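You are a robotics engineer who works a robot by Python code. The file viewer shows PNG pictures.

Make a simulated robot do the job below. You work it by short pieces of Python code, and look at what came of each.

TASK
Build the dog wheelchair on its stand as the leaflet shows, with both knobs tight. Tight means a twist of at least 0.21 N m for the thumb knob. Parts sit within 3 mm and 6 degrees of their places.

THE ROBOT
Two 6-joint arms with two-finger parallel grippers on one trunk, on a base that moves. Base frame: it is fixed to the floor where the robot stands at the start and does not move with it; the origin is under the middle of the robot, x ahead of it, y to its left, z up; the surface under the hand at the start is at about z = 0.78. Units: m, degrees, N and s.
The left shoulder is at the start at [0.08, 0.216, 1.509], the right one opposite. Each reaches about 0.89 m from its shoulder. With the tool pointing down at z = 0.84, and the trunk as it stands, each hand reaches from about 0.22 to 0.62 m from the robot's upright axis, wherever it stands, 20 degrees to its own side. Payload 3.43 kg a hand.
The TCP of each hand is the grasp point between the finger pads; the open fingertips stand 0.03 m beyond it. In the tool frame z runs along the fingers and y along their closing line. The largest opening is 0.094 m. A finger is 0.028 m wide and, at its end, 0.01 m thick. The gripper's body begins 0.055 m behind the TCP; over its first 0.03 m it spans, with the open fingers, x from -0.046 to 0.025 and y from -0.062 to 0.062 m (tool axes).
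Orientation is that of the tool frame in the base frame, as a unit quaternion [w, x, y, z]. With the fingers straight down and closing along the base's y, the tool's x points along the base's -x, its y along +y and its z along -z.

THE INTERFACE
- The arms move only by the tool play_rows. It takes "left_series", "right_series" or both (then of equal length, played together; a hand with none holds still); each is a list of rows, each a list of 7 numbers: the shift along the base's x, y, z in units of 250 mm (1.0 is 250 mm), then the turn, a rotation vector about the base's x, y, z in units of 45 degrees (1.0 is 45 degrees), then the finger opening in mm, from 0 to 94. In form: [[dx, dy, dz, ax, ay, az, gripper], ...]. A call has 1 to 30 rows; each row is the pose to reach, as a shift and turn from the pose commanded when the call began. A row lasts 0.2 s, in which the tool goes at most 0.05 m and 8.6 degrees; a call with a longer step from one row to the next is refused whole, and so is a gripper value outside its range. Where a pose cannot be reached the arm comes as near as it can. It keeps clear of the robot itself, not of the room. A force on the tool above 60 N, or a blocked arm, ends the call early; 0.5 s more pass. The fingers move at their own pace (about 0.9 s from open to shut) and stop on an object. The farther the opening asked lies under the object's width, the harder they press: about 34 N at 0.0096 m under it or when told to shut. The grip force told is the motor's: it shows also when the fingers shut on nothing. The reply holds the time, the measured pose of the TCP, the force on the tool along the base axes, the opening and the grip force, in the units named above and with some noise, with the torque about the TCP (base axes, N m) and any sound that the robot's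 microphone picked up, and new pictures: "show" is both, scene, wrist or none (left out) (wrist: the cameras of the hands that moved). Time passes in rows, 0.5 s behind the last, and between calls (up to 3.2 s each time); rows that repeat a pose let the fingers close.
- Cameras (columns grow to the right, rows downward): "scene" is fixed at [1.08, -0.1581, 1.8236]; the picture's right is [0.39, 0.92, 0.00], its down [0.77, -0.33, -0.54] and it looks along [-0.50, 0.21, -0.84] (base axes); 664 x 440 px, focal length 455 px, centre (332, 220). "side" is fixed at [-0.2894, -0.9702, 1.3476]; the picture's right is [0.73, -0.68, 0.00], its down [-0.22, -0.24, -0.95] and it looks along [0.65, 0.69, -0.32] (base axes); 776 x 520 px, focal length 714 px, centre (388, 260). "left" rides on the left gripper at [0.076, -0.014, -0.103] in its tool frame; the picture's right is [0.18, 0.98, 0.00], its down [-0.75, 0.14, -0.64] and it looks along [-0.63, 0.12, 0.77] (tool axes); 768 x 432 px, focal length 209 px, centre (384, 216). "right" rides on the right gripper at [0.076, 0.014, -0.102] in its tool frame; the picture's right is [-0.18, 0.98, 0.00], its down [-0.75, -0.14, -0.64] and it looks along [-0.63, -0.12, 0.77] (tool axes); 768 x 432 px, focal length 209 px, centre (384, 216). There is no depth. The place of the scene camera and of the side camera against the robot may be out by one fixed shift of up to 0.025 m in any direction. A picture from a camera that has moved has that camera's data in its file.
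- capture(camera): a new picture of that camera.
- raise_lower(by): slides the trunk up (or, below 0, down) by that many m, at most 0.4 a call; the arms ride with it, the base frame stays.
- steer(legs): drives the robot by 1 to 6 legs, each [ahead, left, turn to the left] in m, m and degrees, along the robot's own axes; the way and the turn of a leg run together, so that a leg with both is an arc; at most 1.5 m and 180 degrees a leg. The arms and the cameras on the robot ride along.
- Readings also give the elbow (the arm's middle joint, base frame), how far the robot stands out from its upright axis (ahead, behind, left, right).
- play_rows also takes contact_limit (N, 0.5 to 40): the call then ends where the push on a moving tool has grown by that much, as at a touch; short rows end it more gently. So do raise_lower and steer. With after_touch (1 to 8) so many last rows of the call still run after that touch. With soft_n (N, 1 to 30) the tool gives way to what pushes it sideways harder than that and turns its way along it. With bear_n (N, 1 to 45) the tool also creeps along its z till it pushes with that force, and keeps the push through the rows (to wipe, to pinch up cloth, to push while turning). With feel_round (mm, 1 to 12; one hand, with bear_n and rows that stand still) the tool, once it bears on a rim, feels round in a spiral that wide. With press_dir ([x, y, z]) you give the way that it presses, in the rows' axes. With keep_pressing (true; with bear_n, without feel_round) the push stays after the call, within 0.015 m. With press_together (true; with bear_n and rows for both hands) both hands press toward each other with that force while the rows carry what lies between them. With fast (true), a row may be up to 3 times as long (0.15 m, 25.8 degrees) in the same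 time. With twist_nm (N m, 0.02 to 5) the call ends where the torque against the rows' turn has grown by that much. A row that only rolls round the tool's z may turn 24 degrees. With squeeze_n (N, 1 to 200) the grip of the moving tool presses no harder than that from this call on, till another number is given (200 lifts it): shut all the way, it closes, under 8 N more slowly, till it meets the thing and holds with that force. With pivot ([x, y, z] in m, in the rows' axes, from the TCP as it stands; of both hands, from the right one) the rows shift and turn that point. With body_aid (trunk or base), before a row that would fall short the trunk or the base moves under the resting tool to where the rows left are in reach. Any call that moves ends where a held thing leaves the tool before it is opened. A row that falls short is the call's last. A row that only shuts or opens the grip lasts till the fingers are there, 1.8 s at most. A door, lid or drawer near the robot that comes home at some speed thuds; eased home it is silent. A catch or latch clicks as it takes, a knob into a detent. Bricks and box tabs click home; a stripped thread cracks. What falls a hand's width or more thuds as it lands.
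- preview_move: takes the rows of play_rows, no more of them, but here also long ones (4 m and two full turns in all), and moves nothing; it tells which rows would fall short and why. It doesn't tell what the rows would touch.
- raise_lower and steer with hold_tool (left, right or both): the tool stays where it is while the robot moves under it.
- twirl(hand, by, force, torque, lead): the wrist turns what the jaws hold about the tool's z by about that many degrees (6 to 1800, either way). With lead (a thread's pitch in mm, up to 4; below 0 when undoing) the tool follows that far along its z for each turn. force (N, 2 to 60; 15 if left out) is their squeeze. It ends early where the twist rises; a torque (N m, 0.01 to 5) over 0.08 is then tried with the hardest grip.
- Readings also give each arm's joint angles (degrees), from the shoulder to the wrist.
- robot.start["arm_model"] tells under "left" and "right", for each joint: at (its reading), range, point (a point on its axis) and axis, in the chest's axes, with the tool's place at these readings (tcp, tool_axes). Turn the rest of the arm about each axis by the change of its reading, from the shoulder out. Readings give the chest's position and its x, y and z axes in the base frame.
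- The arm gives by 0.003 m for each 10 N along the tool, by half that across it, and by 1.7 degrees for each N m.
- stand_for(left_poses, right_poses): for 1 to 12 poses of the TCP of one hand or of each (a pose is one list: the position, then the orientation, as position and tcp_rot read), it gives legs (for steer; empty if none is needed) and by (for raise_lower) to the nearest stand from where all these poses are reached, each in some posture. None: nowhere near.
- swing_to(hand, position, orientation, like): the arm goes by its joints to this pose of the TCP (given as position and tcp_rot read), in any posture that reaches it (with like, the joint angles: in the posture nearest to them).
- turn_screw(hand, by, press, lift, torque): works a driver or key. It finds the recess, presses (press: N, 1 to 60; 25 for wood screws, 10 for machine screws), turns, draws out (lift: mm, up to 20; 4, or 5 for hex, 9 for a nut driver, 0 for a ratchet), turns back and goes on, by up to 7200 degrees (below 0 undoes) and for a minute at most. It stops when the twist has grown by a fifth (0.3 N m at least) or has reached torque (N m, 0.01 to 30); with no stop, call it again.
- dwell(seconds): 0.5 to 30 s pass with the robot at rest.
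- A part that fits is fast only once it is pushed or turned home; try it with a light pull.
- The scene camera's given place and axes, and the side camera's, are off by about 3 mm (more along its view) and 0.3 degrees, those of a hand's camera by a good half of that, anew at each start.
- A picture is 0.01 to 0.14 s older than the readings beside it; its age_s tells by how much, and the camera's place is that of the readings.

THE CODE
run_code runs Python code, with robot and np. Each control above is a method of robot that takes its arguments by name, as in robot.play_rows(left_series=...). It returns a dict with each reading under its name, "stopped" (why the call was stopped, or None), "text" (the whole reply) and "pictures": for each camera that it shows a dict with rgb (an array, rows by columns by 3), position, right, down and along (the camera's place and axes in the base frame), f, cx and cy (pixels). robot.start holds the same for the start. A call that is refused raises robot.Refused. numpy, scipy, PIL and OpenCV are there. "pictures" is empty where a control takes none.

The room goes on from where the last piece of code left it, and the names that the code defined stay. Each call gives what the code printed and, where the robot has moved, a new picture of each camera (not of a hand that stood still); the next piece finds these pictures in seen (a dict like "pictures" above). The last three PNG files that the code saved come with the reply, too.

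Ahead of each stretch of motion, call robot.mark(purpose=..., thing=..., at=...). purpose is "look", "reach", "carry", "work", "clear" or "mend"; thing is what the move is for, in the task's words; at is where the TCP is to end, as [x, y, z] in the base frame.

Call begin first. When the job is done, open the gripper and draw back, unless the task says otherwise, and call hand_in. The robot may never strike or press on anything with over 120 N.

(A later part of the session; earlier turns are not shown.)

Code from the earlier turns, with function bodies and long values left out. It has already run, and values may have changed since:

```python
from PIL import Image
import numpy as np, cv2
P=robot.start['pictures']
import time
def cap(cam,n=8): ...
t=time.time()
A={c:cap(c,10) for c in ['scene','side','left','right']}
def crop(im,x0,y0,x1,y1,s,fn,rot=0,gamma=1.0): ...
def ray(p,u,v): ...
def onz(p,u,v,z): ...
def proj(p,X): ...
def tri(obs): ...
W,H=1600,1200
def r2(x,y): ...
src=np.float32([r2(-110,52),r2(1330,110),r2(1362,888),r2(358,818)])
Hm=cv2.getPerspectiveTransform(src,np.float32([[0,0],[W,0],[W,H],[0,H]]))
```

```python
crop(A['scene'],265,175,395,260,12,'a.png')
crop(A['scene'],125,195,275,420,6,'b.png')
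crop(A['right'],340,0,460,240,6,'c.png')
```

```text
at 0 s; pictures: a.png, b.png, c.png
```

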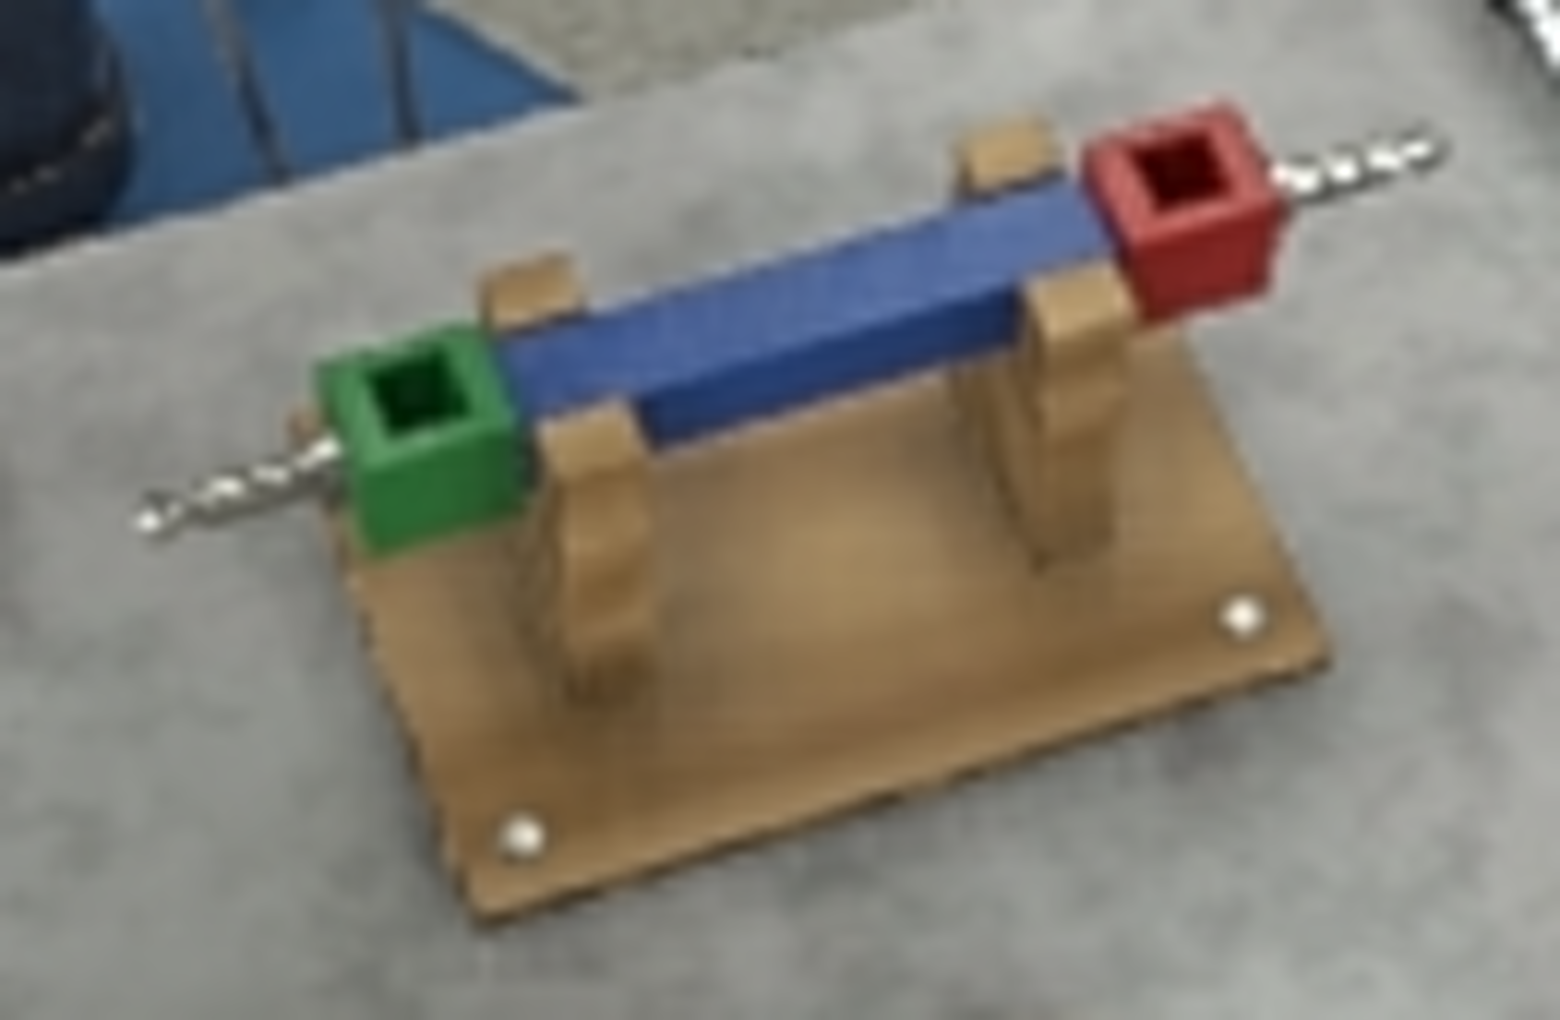

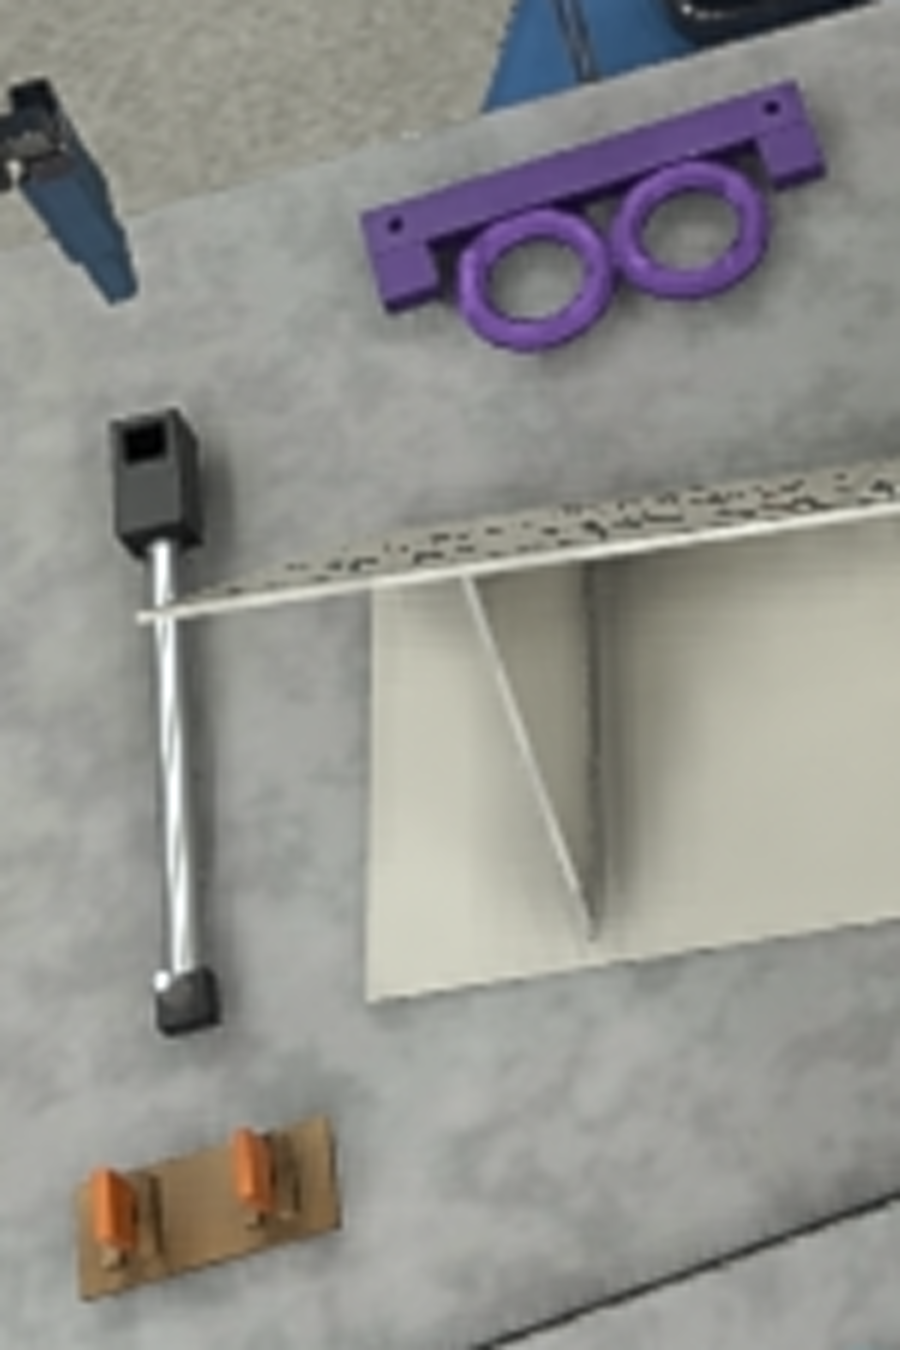

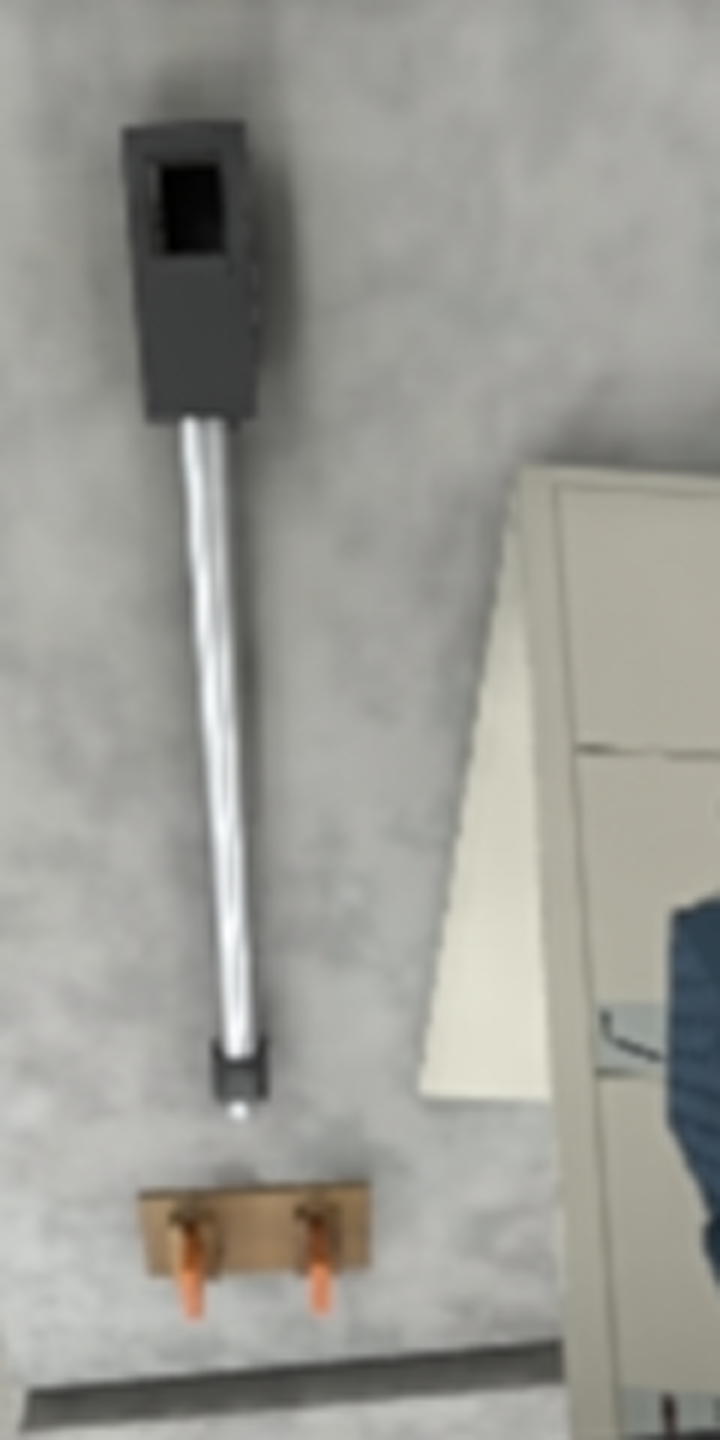

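```python
from scipy.optimize import least_squares
from scipy.spatial.transform import Rotation as Rot
def C(cam,x0,y0,s): return lambda X,Y:(cam,x0+X/s,y0+Y/s)
sa=C('side',150,210,7); sb=C('side',295,315,4); cc=C('scene',370,135,7); lc=C('left',160,0,5)
ca=C('scene',265,175,12); cb=C('scene',125,195,6); rc=C('right',340,0,6)
pts={
'knob1':[cc(436,860),lc(418,555),sa(1222,337)],
'knob2':[cc(675,859),lc(645,683),sa(1160,260)],
'wheel1':[cc(472,537),lc(591,219)],
'wheel2':[cc(1068,869),lc(938,869),sa(1085,135)],
'redtip':[cc(190,1216),lc(104,697)],
'greentip':[cc(836,270),lc(1286,121),sa(311,273)],
'Lrailpin':[cc(963,548),lc(1059,606),sa(741,155)],
'Rr00':[cb(111,420),sb(712,342),rc(123,127)],
'Rr01':[cb(177,408),sb(662,320),rc(246,120)],
'Rr11':[cb(184,521),sb(768,277),rc(253,412)],
'Rr10':[cb(116,535),sb(815,305),rc(147,418)],
'Rrailpin':[cb(161,978),sb(1141,134),rc(238,1111)],
'sadR':[cb(394,223),sb(352,299)],
'sadL':[cb(771,106),sb(91,150)],
'screw':[ca(522,833),sa(1376,735),('right',649.5,42)],
'gsock':[ca(416,389),sa(1199,452)],
'rsock':[ca(1178,169),sa(866,297)],
'leafback':[cb(366,1003),sb(1045,146),rc(420,1098)],
'leaffront':[sb(683,247),rc(522,465)],
'hold00':[cb(76,1186),sb(1308,203),rc(141,1196)],
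'hold10':[cb(82,1298),sb(1367,182),rc(149,1276)],
'hold01':[cb(326,1116),sb(1143,126),rc(369,1185)],
'gtip':[ca(138,524),sa(1340,582)],
'Lrailhole':[cc(660,125),sa(133,306)],
'yokeR':[cc(128,222),sa(328,568)],
'yokeL':[cc(496,114),sa(92,418)],
}
def adj(p,dp,dr):
    q=dict(p);R=Rot.from_rotvec(dr).as_matrix()
    q['position']=p['position']+dp
    for k in('right','down','along'): q[k]=R@p[k]
    return q
names=list(pts)
X0=np.array([tri([(A[c],u,v) for c,u,v in pts[n]])[0] for n in names])
cams=['scene','side','left','right']
def unpack(x):
    sh=x[:3]; B={}
    for i,c in enumerate(cams):
        e=x[3+6*i:9+6*i]
        B[c]=adj(A[c],e[:3]+(sh if i<2 else 0),e[3:])
    return B,x[27:].reshape(-1,3)
def res(x):
    B,X=unpack(x);r=[x[:3]/0.015]
    for i in range(4):
        e=x[3+6*i:9+6*i];k=1 if i<2 else .55
        r+= [e[:3]/(0.003*k),e[3:]/np.radians(0.3*k)]
    for n,Xi in zip(names,X):
        for c,u,v in pts[n]: r.append((proj(B[c],Xi)-[u,v])/0.35)
    return np.concatenate(r)
s=least_squares(res,np.r_[np.zeros(27),X0.ravel()],loss='soft_l1',x_scale=0.001)
B,X=unpack(s.x);print(np.round(s.x[:27],4))
np.set_printoptions(suppress=True,precision=4,linewidth=160)
PT=dict(zip(names,X))
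for n,Xi in zip(names,X): print(n,Xi,[np.round(proj(B[c],Xi)-[u,v],1).tolist() for c,u,v in pts[n]])
```

```text
[-0.0032  0.0032 -0.0098 -0.0007 -0.0001 -0.0002  0.0005  0.0007 -0.0011
  0.0006  0.0002 -0.0001  0.0005  0.0052  0.0008  0.0004  0.0004  0.0003
  0.001  -0.0007  0.0001 -0.0003 -0.0004 -0.0002 -0.0032 -0.0003  0.0005]
knob1 [0.6766 0.2919 0.7941] [[0.2, -0.1], [0.0, -0.1], [0.2, 0.0]]
knob2 [0.7107 0.3713 0.7945] [[0.3, 0.1], [-0.2, -0.1], [-0.1, 0.1]]
wheel1 [0.5618 0.3718 0.7994] [[-0.1, -0.0], [0.0, 0.0]]
wheel2 [0.7711 0.4957 0.8004] [[0.1, -0.0], [-0.2, 0.1], [-0.2, 0.2]]
redtip [0.7606 0.1474 0.7893] [[-0.3, -0.1], [0.1, 0.2]]
greentip [0.4989 0.5822 0.7877] [[-0.2, -0.2], [0.2, 0.0], [0.5, 0.1]]
Lrailpin [0.6455 0.5337 0.8113] [[0.0, 0.1], [-0.0, -0.0], [-0.1, -0.1]]
Rr00 [ 0.4178 -0.3828  0.8053] [[-0.2, 0.1], [-0.2, 0.0], [0.0, 0.1]]
Rr01 [ 0.4213 -0.3563  0.802 ] [[0.2, 0.1], [0.1, -0.0], [-0.0, -0.1]]
Rr11 [ 0.4731 -0.3642  0.8031] [[-0.2, -0.3], [0.3, 0.1], [0.3, 0.0]]
Rr10 [ 0.4693 -0.3902  0.8034] [[0.0, -0.2], [0.4, 0.0], [0.2, -0.1]]
Rrailpin [ 0.6601 -0.4056  0.8148] [[-0.1, -0.0], [0.1, 0.0], [0.2, -0.0]]
sadR [ 0.3603 -0.2531  0.792 ] [[0.1, -0.1], [0.1, 0.0]]
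sadL [ 0.3662 -0.0827  0.7915] [[-0.0, 0.0], [-0.0, -0.0]]
screw [0.5142 0.0184 0.7849] [[0.0, 0.6], [-0.0, -0.2], [-0.0, -0.2]]
gsock [0.4586 0.021  0.8814] [[-0.0, 0.1], [-0.1, -0.0]]
rsock [0.4692 0.1901 0.8811] [[-0.1, 0.2], [-0.1, -0.1]]
leafback [ 0.6855 -0.3448  0.7793] [[0.3, 0.1], [0.1, -0.3], [-0.3, -1.0]]
leaffront [ 0.4995 -0.2977  0.7801] [[-0.6, -0.0], [-0.2, 0.2]]
hold00 [ 0.7102 -0.4555  0.7839] [[0.2, -0.1], [-0.1, 0.1], [-0.3, 0.5]]
hold10 [ 0.7488 -0.4612  0.7824] [[0.0, -0.0], [0.1, -0.1], [0.0, -0.1]]
hold01 [ 0.7215 -0.368   0.7841] [[-0.2, 0.1], [-1.0, 0.2], [-0.0, 0.7]]
gtip [ 0.4554 -0.0405  0.8632] [[0.0, -0.0], [0.0, 0.0]]
Lrailhole [0.4144 0.5472 0.8037] [[0.0, -0.2], [0.1, 0.1]]
yokeR [0.3632 0.3265 0.787 ] [[-0.0, 0.1], [-0.1, -0.1]]
yokeL [0.3723 0.4966 0.7878] [[-0.0, 0.1], [-0.1, -0.1]]
at 0 s; pictures: none, as the robot has not moved
```

```python
from PIL import ImageDraw
def ortho(p,x0,x1,y0,y1,z,ppm,fn=None,step=0.02,gamma=1.0):
    # image: up=+x, left=+y
    W=int((y1-y0)*ppm);H=int((x1-x0)*ppm)
    yy=y1-(np.arange(W)+.5)/ppm; xx=x1-(np.arange(H)+.5)/ppm
    Xg=np.stack([*np.meshgrid(xx,yy,indexing='ij'),np.full((H,W),z)],-1)
    uv=proj(p,Xg).astype(np.float32)-0.5
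    im=cv2.remap(p['rgb'],uv[...,0],uv[...,1],cv2.INTER_CUBIC)
    if gamma!=1: im=(255*(im/255.)**gamma).astype(np.uint8)
    im=Image.fromarray(im);d=ImageDraw.Draw(im,'RGBA')
    for x in np.arange(np.ceil(x0/step)*step,x1,step):
        d.line([(0,(x1-x)*ppm),(W,(x1-x)*ppm)],fill=(0,255,255,70));d.text((2,(x1-x)*ppm),f'{x:.3f}',fill=(255,255,0,255))
    for y in np.arange(np.ceil(y0/step)*step,y1,step):
        d.line([((y1-y)*ppm,0),((y1-y)*ppm,H)],fill=(0,255,255,70));d.text(((y1-y)*ppm+2,2),f'{y:.3f}',fill=(255,255,0,255))
    if fn: im.save(fn)
    return im
ortho(B['scene'],0.30,0.90,-0.5,0.70,0.792,1500,'a.png',0.05)
ortho(B['left'],0.46,0.86,0.12,0.64,0.797,3000,'b.png')
ortho(B['scene'],0.42,0.51,-0.06,0.27,0.881,5000,'c.png',0.01)
```

```text
at 0 s; pictures: a.png, b.png, c.png
```

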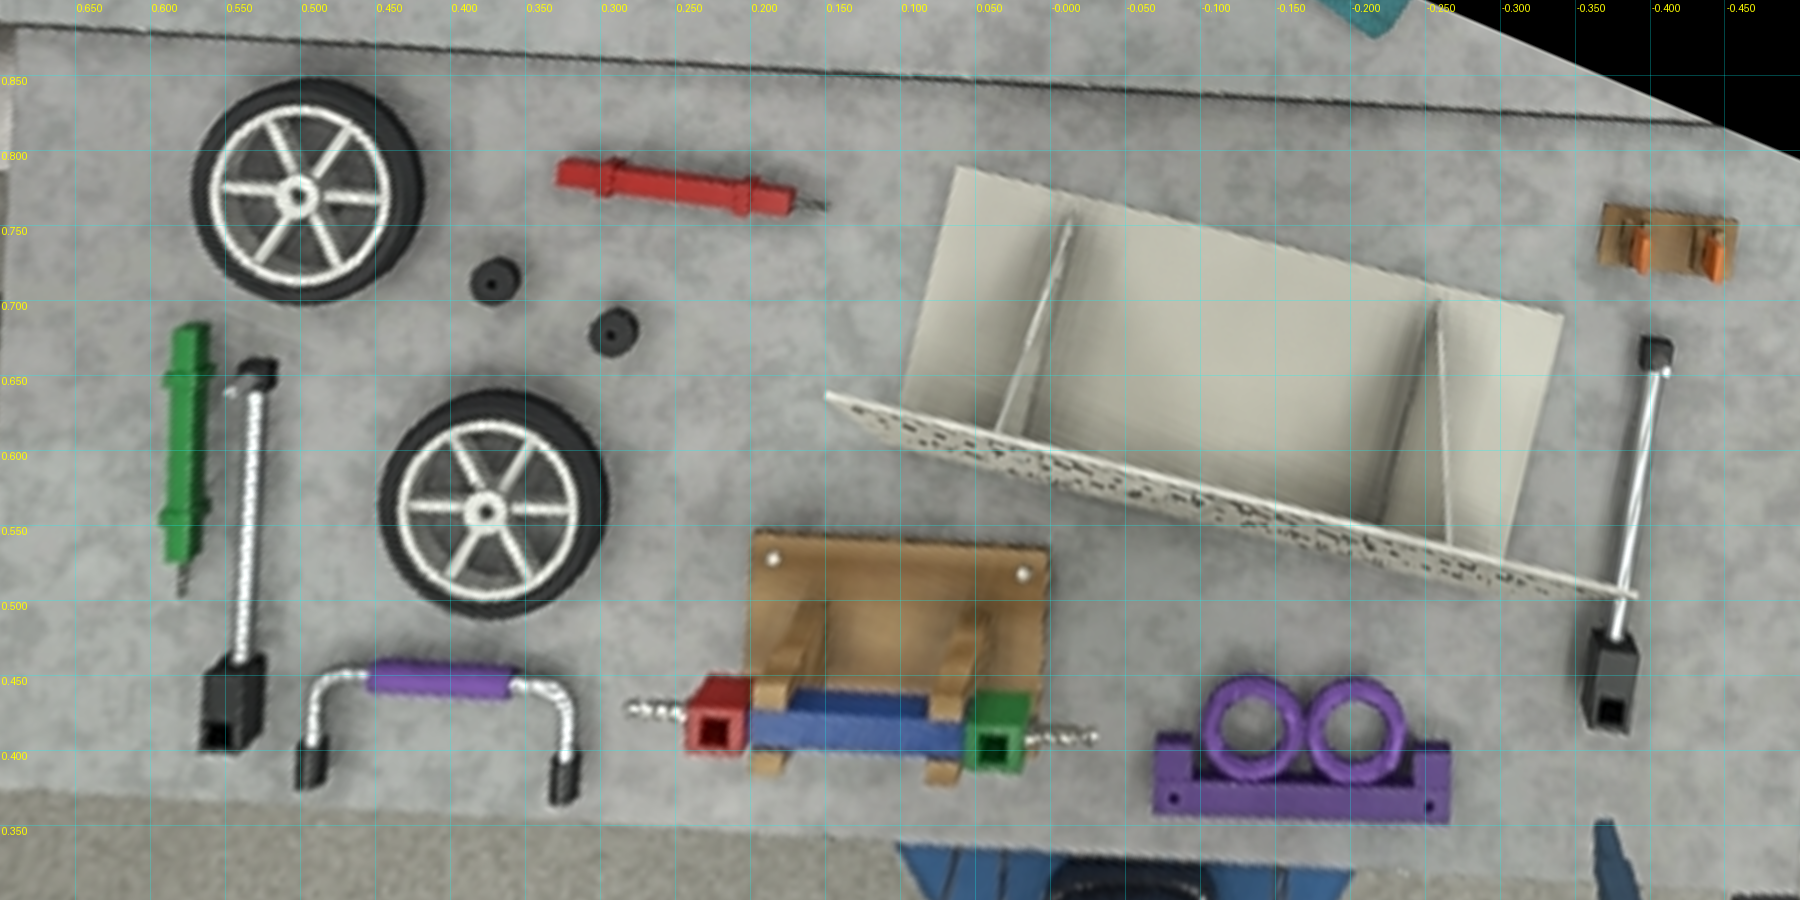

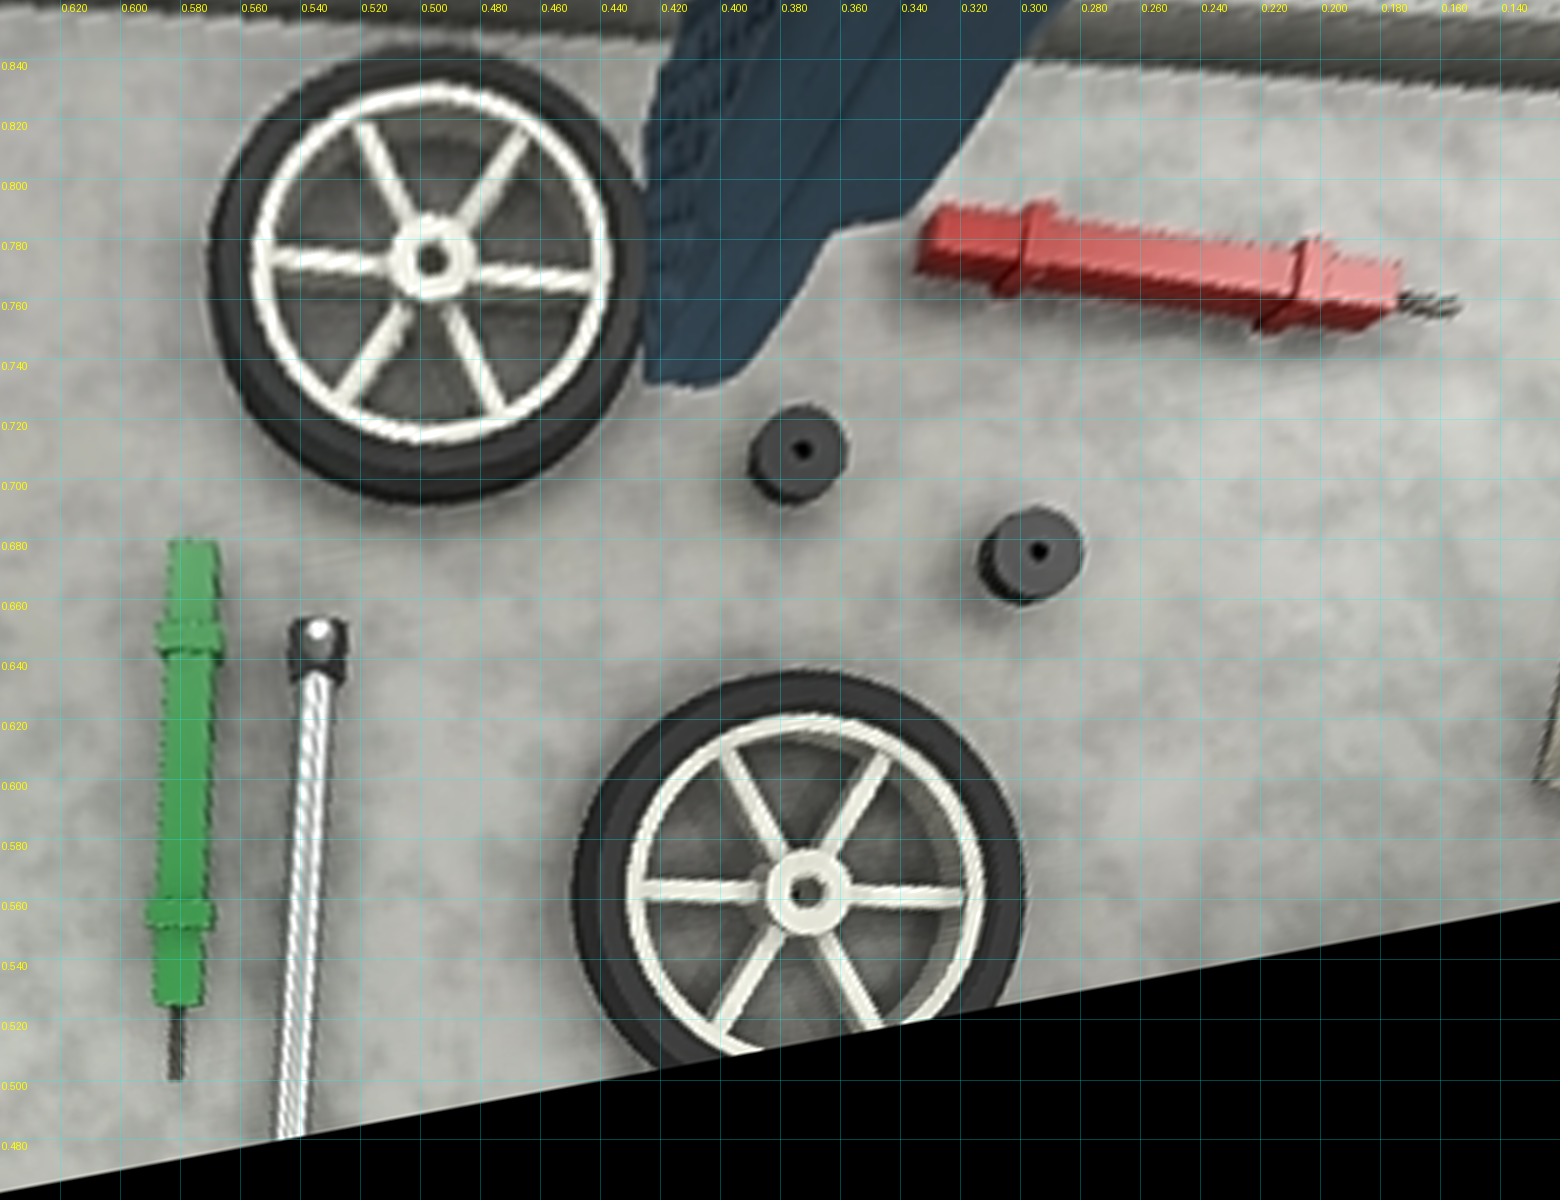

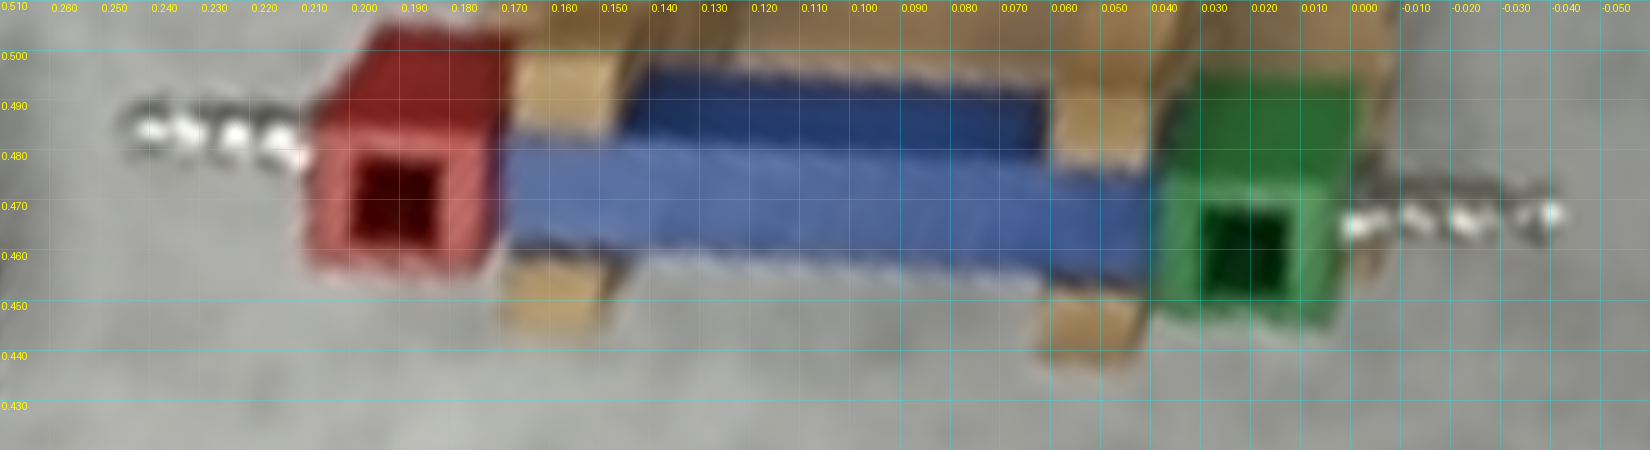

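```python
for i in range(4):
    r=robot.capture(camera='left')
    print(r['pictures']['left']['position'],r['pictures']['left']['along'],r.get('left_position'),r.get('left_tcp_rot'),r.get('left_joint angles'))
print(r['text'])
tl=tri([(B['scene'],120+765/3,130+404/3),(B['side'],340+362/5,150+62/5)]);print('leaf top left',tl)
tr=tri([(B['scene'],125+138/6,195+617/6),(B['side'],340+1110/5-6,150+300/5-3)]);print('leaf top right?',tr)
bl=onz(B['side'],340+52/5,150+712/5,0.780);print('bottom left',bl, PT['leaffront'])
print('top right from parallelogram',tl[0]+PT['leaffront']-bl)
print(onz(B['scene'],125+138/6,195+617/6,tl[0][2]))
crop(A['side'],0,220,500,520,3,'a.png',gamma=0.7)
crop(A['scene'],150,0,350,230,5,'b.png',gamma=0.7)
crop(A['side'],570,315,650,375,16,'c.png')
```

```text
[0.5272 0.5341 1.2261] [ 0.6312  0.118  -0.7666] None None None
[0.5272 0.5341 1.2261] [ 0.6312  0.118  -0.7666] None None None
[0.5272 0.5341 1.2261] [ 0.6312  0.118  -0.7666] None None None
[0.5272 0.5341 1.2261] [ 0.6312  0.118  -0.7666] None None None
taken
leaf top left (array([0.7452, 0.0742, 1.0429]), [array([-0.26,  0.57]), array([-0.52, -0.27])])
leaf top right? (array([ 0.6483, -0.3385,  1.0449]), [array([-2.64,  2.95]), array([-4.28, -0.68])])
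bottom left [0.603  0.1123 0.78  ] [ 0.4995 -0.2977  0.7801]
top right from parallelogram [ 0.6417 -0.3358  1.0431]
[ 0.6434 -0.3334  1.0429]
at 0 s; pictures: a.png, b.png, c.png
```

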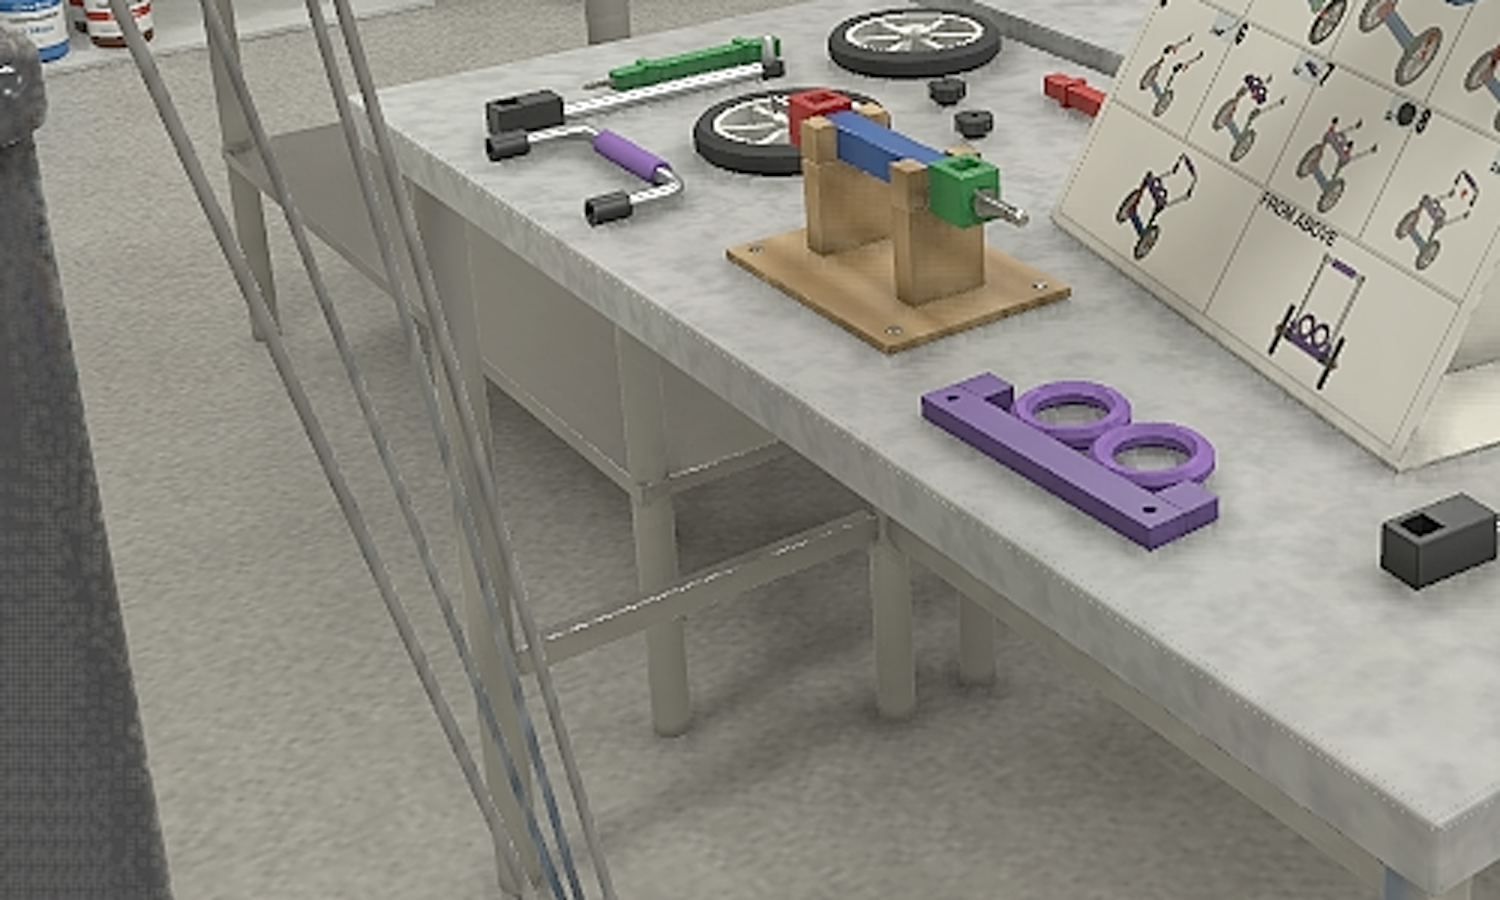

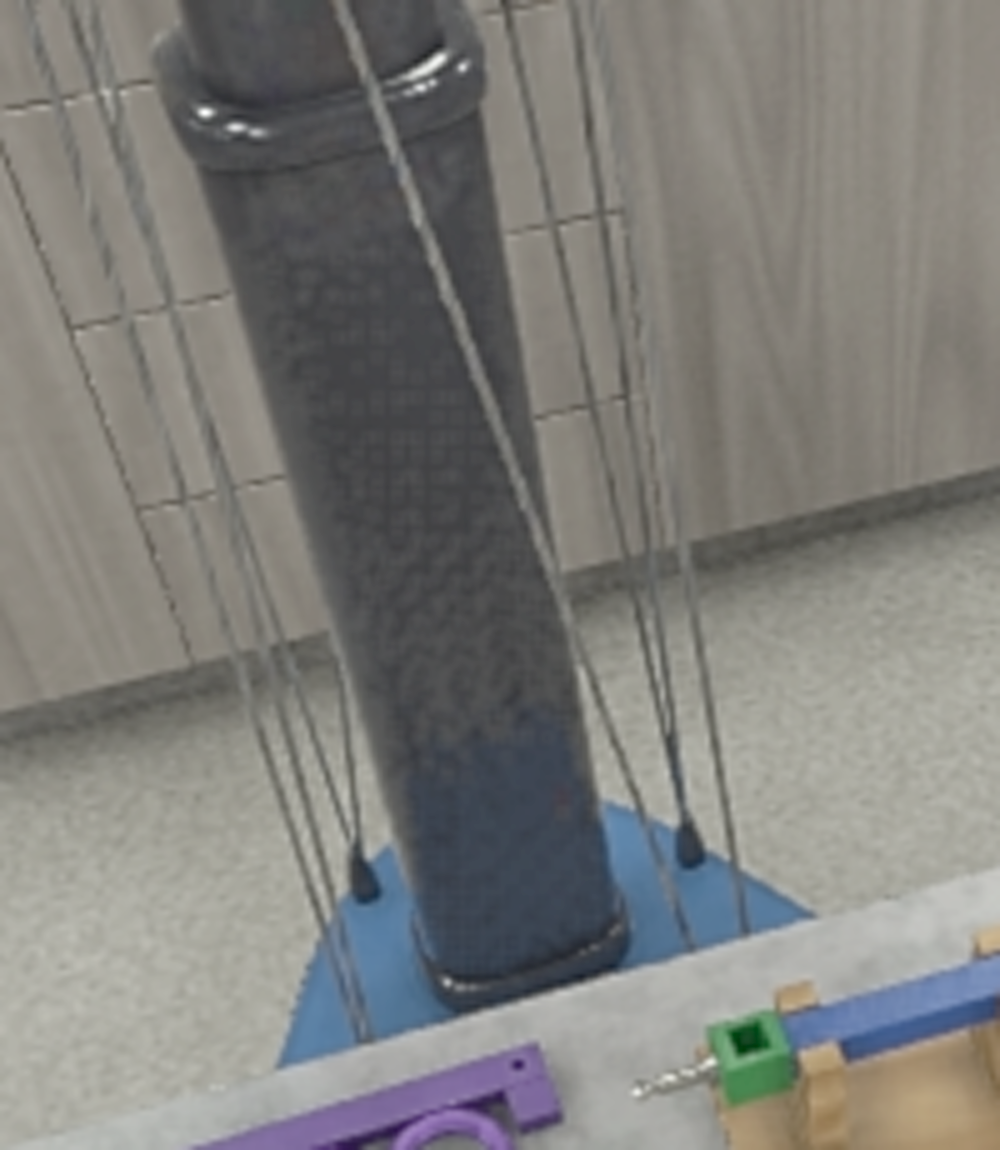

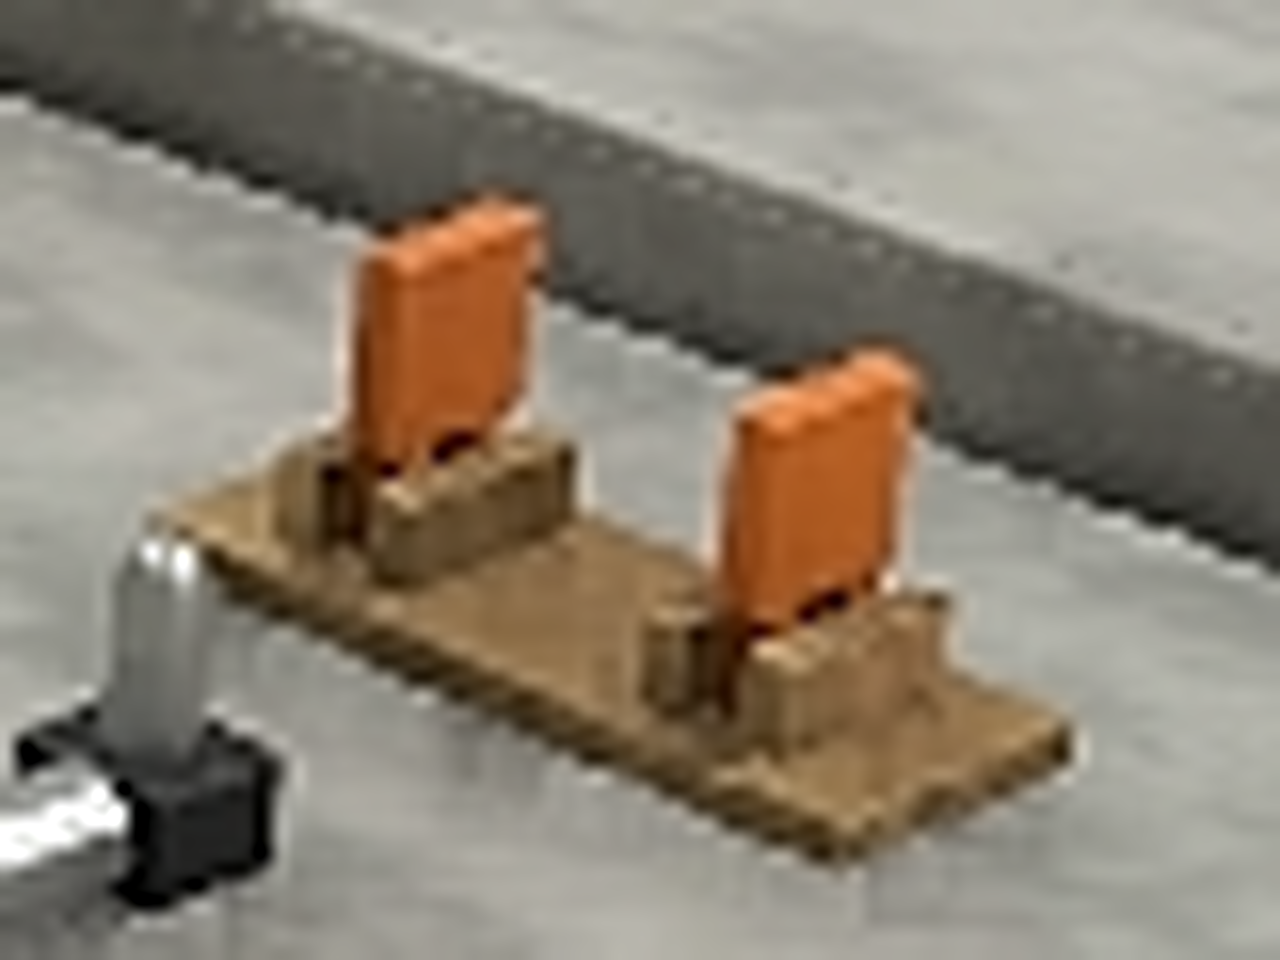

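```python
AM=robot.start['arm_model']
IDX=[0,1,3,4,5,6]
def rotm(ax,a):
    ax=np.asarray(ax,float);ax=ax/np.linalg.norm(ax);K=np.array([[0,-ax[2],ax[1]],[ax[2],0,-ax[0]],[-ax[1],ax[0],0]])
    return np.eye(3)+np.sin(a)*K+(1-np.cos(a))*K@K
Rx=lambda d:rotm([1,0,0],np.radians(d));Ry=lambda d:rotm([0,1,0],np.radians(d));Rz=lambda d:rotm([0,0,1],np.radians(d))
RD=np.diag([-1.,1,-1])
def fk(h,q):
    m=AM[h];R=np.eye(3);t=np.zeros(3);P=[];Ax=[]
    for k,i in enumerate(IDX):
        p=np.array(m['point'][i]);a=np.array(m['axis'][i])
        P.append(R@p+t);Ax.append(R@a)
        Ri=rotm(a,np.radians(q[k]-m['at'][i]));t=R@(p-Ri@p)+t;R=R@Ri
    return R@np.array(m['tcp'])+t,R@RD,np.array(P),np.array(Ax)
LIM=np.array([AM['left']['range'][i] for i in IDX])
def ik(h,p,R,q0,ch,it=60):
    # ch=(x,y,z,heading)
    Rc=Rz(ch[3]);p=Rc.T@(np.array(p)-ch[:3]);R=Rc.T@R;q=np.array(q0,float)
    for i in range(it):
        t,Rt,P,Ax=fk(h,q)
        e=np.r_[p-t,0.3*Rot.from_matrix(R@Rt.T).as_rotvec()]
        if np.linalg.norm(e)<1e-5:break
        J=np.vstack([np.cross(Ax,t-P).T,0.3*Ax.T])
        dq=np.degrees(J.T@np.linalg.solve(J@J.T+1e-5*np.eye(6),e));m=np.abs(dq).max()
        q+=dq*min(1,15/m)
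    return q,np.linalg.norm(e),(Rc@P.T).T+ch[:3]
def margin(q): return np.minimum(q-LIM[:,0],LIM[:,1]-q).min()
Q0={h:np.array(AM[h]['at'])[IDX] for h in AM}
def interp(p0,R0,p1,R1,n):
    rv=Rot.from_matrix(R1@R0.T).as_rotvec()
    return [(p0+(p1-p0)*s,Rot.from_rotvec(rv*s).as_matrix()@R0) for s in np.linspace(0,1,n+1)[1:]]
def chain(h,q,ch,poses,verbose=True):
    ch=np.array(ch,float);t,R,_,_=fk(h,q);p0=Rz(ch[3])@t+ch[:3];R0=Rz(ch[3])@R
    for name,p,R in poses:
        p=np.array(p,float);mm=1e9;ee=0
        for pi,Ri in interp(p0,R0,p,R,12):
            q,e,P=ik(h,pi,Ri,q,ch);mm=min(mm,margin(q));ee=max(ee,e)
        if verbose:print(f'{h} {name:10s} q',np.round(q).astype(int),f'margin {mm:.0f} err {ee:.3f} elbow',np.round(P[2],2),'wrist',np.round(P[4],2))
        p0,R0=p,R
    return q
YAW=-3.6
ex=Rz(YAW)@[1,0,0];ey=Rz(YAW)@[0,1,0];ez=np.array([0,0,1.])
AX=np.array([0.4639,0.1055,0.863])
RWL=Rz(YAW)@Rx(-90)@Rz(90)@RD; RWR=Rz(YAW)@Rx(90)@Rz(-90)@RD
print(RWL,RWR)
for ch in [(0.10,0.20,1.33,0),(0.12,0.24,1.36,0),(0.10,0.26,1.32,0)]:
    print(ch)
    qr=chain('right',Q0['right'],ch,[('pre',(0.562,0.372,0.88),Rz(28)@RD),('w1',(0.562,0.372,0.811),Rz(28)@RD),('up',(0.53,0.3,1.0),Rz(0)@RD),('park',(0.45,-0.05,1.0),Rz(-30)@RD)])
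    ql=chain('left',Q0['left'],ch,[('pre',(0.771,0.496,0.88),Rz(26)@RD),('w2',(0.771,0.496,0.811),Rz(26)@RD),('up',(0.72,0.48,0.92),Rz(26)@RD),('prem',AX+0.21*ey,RWL),('m',AX+0.135*ey,RWL)])
```

```text
[[-0.     -0.998  -0.0628]
 [-0.      0.0628 -0.998 ]
 [ 1.     -0.     -0.    ]] [[-0.      0.998   0.0628]
 [ 0.     -0.0628  0.998 ]
 [ 1.      0.     -0.    ]]
(0.1, 0.2, 1.33, 0)
right pre        q [ -45   33   71    0 -104   17] margin -2 err 0.000 elbow [0.34 0.15 1.05] wrist [0.56 0.37 1.09]
right w1         q [-45  33  59   0 -92  17] margin 12 err 0.000 elbow [0.34 0.15 1.04] wrist [0.56 0.37 1.02]
right up         q [ -42   28  102    0 -130   42] margin -15 err 0.000 elbow [0.33 0.12 1.03] wrist [0.53 0.3  1.21]
right park       q [   7    3  141    0 -144   23] margin -29 err 0.000 elbow [ 0.23 -0.02  0.97] wrist [ 0.45 -0.05  1.21]
left pre        q [  8  44  51   0 -95  18] margin 13 err 0.000 elbow [0.45 0.45 1.09] wrist [0.77 0.5  1.09]
left w2         q [  8  47  32   0 -79  18] margin 21 err 0.000 elbow [0.47 0.45 1.11] wrist [0.77 0.5  1.02]
left up         q [   7   34   76    0 -110   19] margin 5 err 0.000 elbow [0.41 0.44 1.05] wrist [0.72 0.48 1.13]
left prem       q [  19   -2   80   85 -112   77] margin -8 err 0.000 elbow [0.2  0.42 0.97] wrist [0.49 0.52 0.86]
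left m          q [  5  -5  83  88 -99  78] margin 4 err 0.000 elbow [0.18 0.42 0.97] wrist [0.49 0.44 0.86]
(0.12, 0.24, 1.36, 0)
right pre        q [ -44   25   79    0 -104   16] margin -1 err 0.000 elbow [0.33 0.15 1.05] wrist [0.56 0.37 1.09]
right w1         q [-44  24  67   0 -91  16] margin 12 err 0.000 elbow [0.33 0.15 1.05] wrist [0.56 0.37 1.02]
right up         q [ -40   20  109    0 -129   40] margin -14 err 0.000 elbow [0.32 0.13 1.03] wrist [0.53 0.3  1.21]
right park       q [  17   -3  140    0 -137   13] margin -22 err 0.000 elbow [0.22 0.02 1.  ] wrist [ 0.45 -0.05  1.21]
left pre        q [  4  38  56   0 -94  22] margin 12 err 0.000 elbow [0.45 0.47 1.1 ] wrist [0.77 0.5  1.09]
left w2         q [  4  42  37   0 -79  22] margin 22 err 0.000 elbow [0.47 0.47 1.11] wrist [0.77 0.5  1.02]
left up         q [   3   29   79    0 -108   23] margin 7 err 0.000 elbow [0.41 0.47 1.06] wrist [0.72 0.48 1.13]
left prem       q [  12   -5   77   85 -105   71] margin -4 err 0.000 elbow [0.21 0.46 1.  ] wrist [0.49 0.52 0.86]
left m          q [ -2  -7  79  90 -91  72] margin 11 err 0.000 elbow [0.19 0.46 1.  ] wrist [0.49 0.44 0.86]
(0.1, 0.26, 1.32, 0)
right pre        q [ -41   26   84    0 -110   13] margin -2 err 0.000 elbow [0.33 0.17 1.01] wrist [0.56 0.37 1.09]
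right w1         q [-41  24  74   0 -98  13] margin 6 err 0.000 elbow [0.32 0.16 1.01] wrist [0.56 0.37 1.02]
right up         q [ -36   24  111    0 -135   36] margin -20 err 0.000 elbow [0.33 0.15 1.01] wrist [0.53 0.3  1.21]
right park       q [  19    6  139    0 -146   11] margin -31 err 0.000 elbow [0.25 0.02 0.96] wrist [ 0.45 -0.05  1.21]
left pre        q [  2  42  55   0 -98  24] margin 11 err 0.000 elbow [0.45 0.48 1.08] wrist [0.77 0.5  1.09]
left w2         q [  2  44  39   0 -84  24] margin 18 err 0.000 elbow [0.46 0.49 1.09] wrist [0.77 0.5  1.02]
left up         q [   0   34   78    0 -112   26] margin 3 err 0.000 elbow [0.41 0.48 1.04] wrist [0.72 0.48 1.13]
left prem       q [   8   -5   84   88 -102   80] margin -6 err 0.000 elbow [0.19 0.48 0.96] wrist [0.49 0.52 0.86]
left m          q [ -6  -6  85  90 -88  80] margin 15 err 0.000 elbow [0.18 0.48 0.96] wrist [0.49 0.44 0.86]
at 0 s; pictures: none, as the robot has not moved
```

```python
print('left leg foot',onz(B['side'],171.7,518,0.0))
print('back-left leg foot',onz(B['side'],298,458,0.0))
print('near right corner',onz(B['side'],480,496,0.778),'near left',onz(B['side'],124,250,0.778),onz(B['scene'],502.5,130,0.778))
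print('base rim',[onz(B['scene'],u,v,0.2) for u,v in[(206,212),(215,187),(312,182),(272,160)]])
crop(A['side'],380,380,776,520,4,'a.png',gamma=0.7)
crop(A['side'],260,20,580,250,5,'b.png',gamma=0.7)
for ch in [(0.13,0.25,1.38,0)]:
    print(ch)
    qr=chain('right',Q0['right'],ch,[('pre',(0.562,0.372,0.88),Rz(28)@RD),('w1',(0.562,0.372,0.811),Rz(28)@RD),('up',(0.55,0.35,0.92),Rz(20)@RD),('park',(0.45,-0.12,0.98),Rz(-45)@Ry(-45)@RD)])
    ql=chain('left',Q0['left'],ch,[('pre',(0.771,0.496,0.88),Rz(26)@RD),('w2',(0.771,0.496,0.811),Rz(26)@RD),('up',(0.72,0.48,0.92),Rz(26)@RD),('prem',AX+0.21*ey,RWL),('m',AX+0.135*ey,RWL)])
```

```text
left leg foot [0.3894 0.661  0.    ]
back-left leg foot [0.817  0.6496 0.    ]
near right corner [ 0.2871 -0.5075  0.778 ] near left [0.3806 0.726  0.778 ] [0.3645 0.7237 0.778 ]
base rim [array([-0.1276, -0.2262,  0.2   ]), array([-0.2423, -0.1558,  0.2   ]), array([-0.0999,  0.2495,  0.2   ]), array([-0.2906,  0.127 ,  0.2   ])]
(0.13, 0.25, 1.38, 0)
right pre        q [ -44   22   80    0 -102   16] margin -0 err 0.000 elbow [0.33 0.15 1.06] wrist [0.56 0.37 1.09]
right w1         q [-44  22  67   0 -89  16] margin 14 err 0.000 elbow [0.33 0.15 1.06] wrist [0.56 0.37 1.02]
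right up         q [ -43   19   91    0 -110   23] margin 5 err 0.000 elbow [0.32 0.14 1.05] wrist [0.55 0.35 1.13]
right park       q [ 21 -33 142 -18 -68  25] margin 3 err 0.000 elbow [0.06 0.09 1.06] wrist [ 0.35 -0.02  1.12]
left pre        q [  3  36  56   0 -92  23] margin 13 err 0.000 elbow [0.45 0.48 1.11] wrist [0.77 0.5  1.09]
left w2         q [  3  40  36   0 -76  23] margin 24 err 0.000 elbow [0.47 0.48 1.13] wrist [0.77 0.5  1.02]
left up         q [   2   27   80    0 -106   24] margin 9 err 0.000 elbow [0.4  0.47 1.07] wrist [0.72 0.48 1.13]
left prem       q [  11   -5   73   84 -103   67] margin -1 err 0.000 elbow [0.21 0.47 1.02] wrist [0.49 0.52 0.86]
left m          q [ -4  -7  75  90 -89  68] margin 13 err 0.000 elbow [0.21 0.47 1.02] wrist [0.49 0.44 0.86]
at 0 s; pictures: a.png, b.png
```

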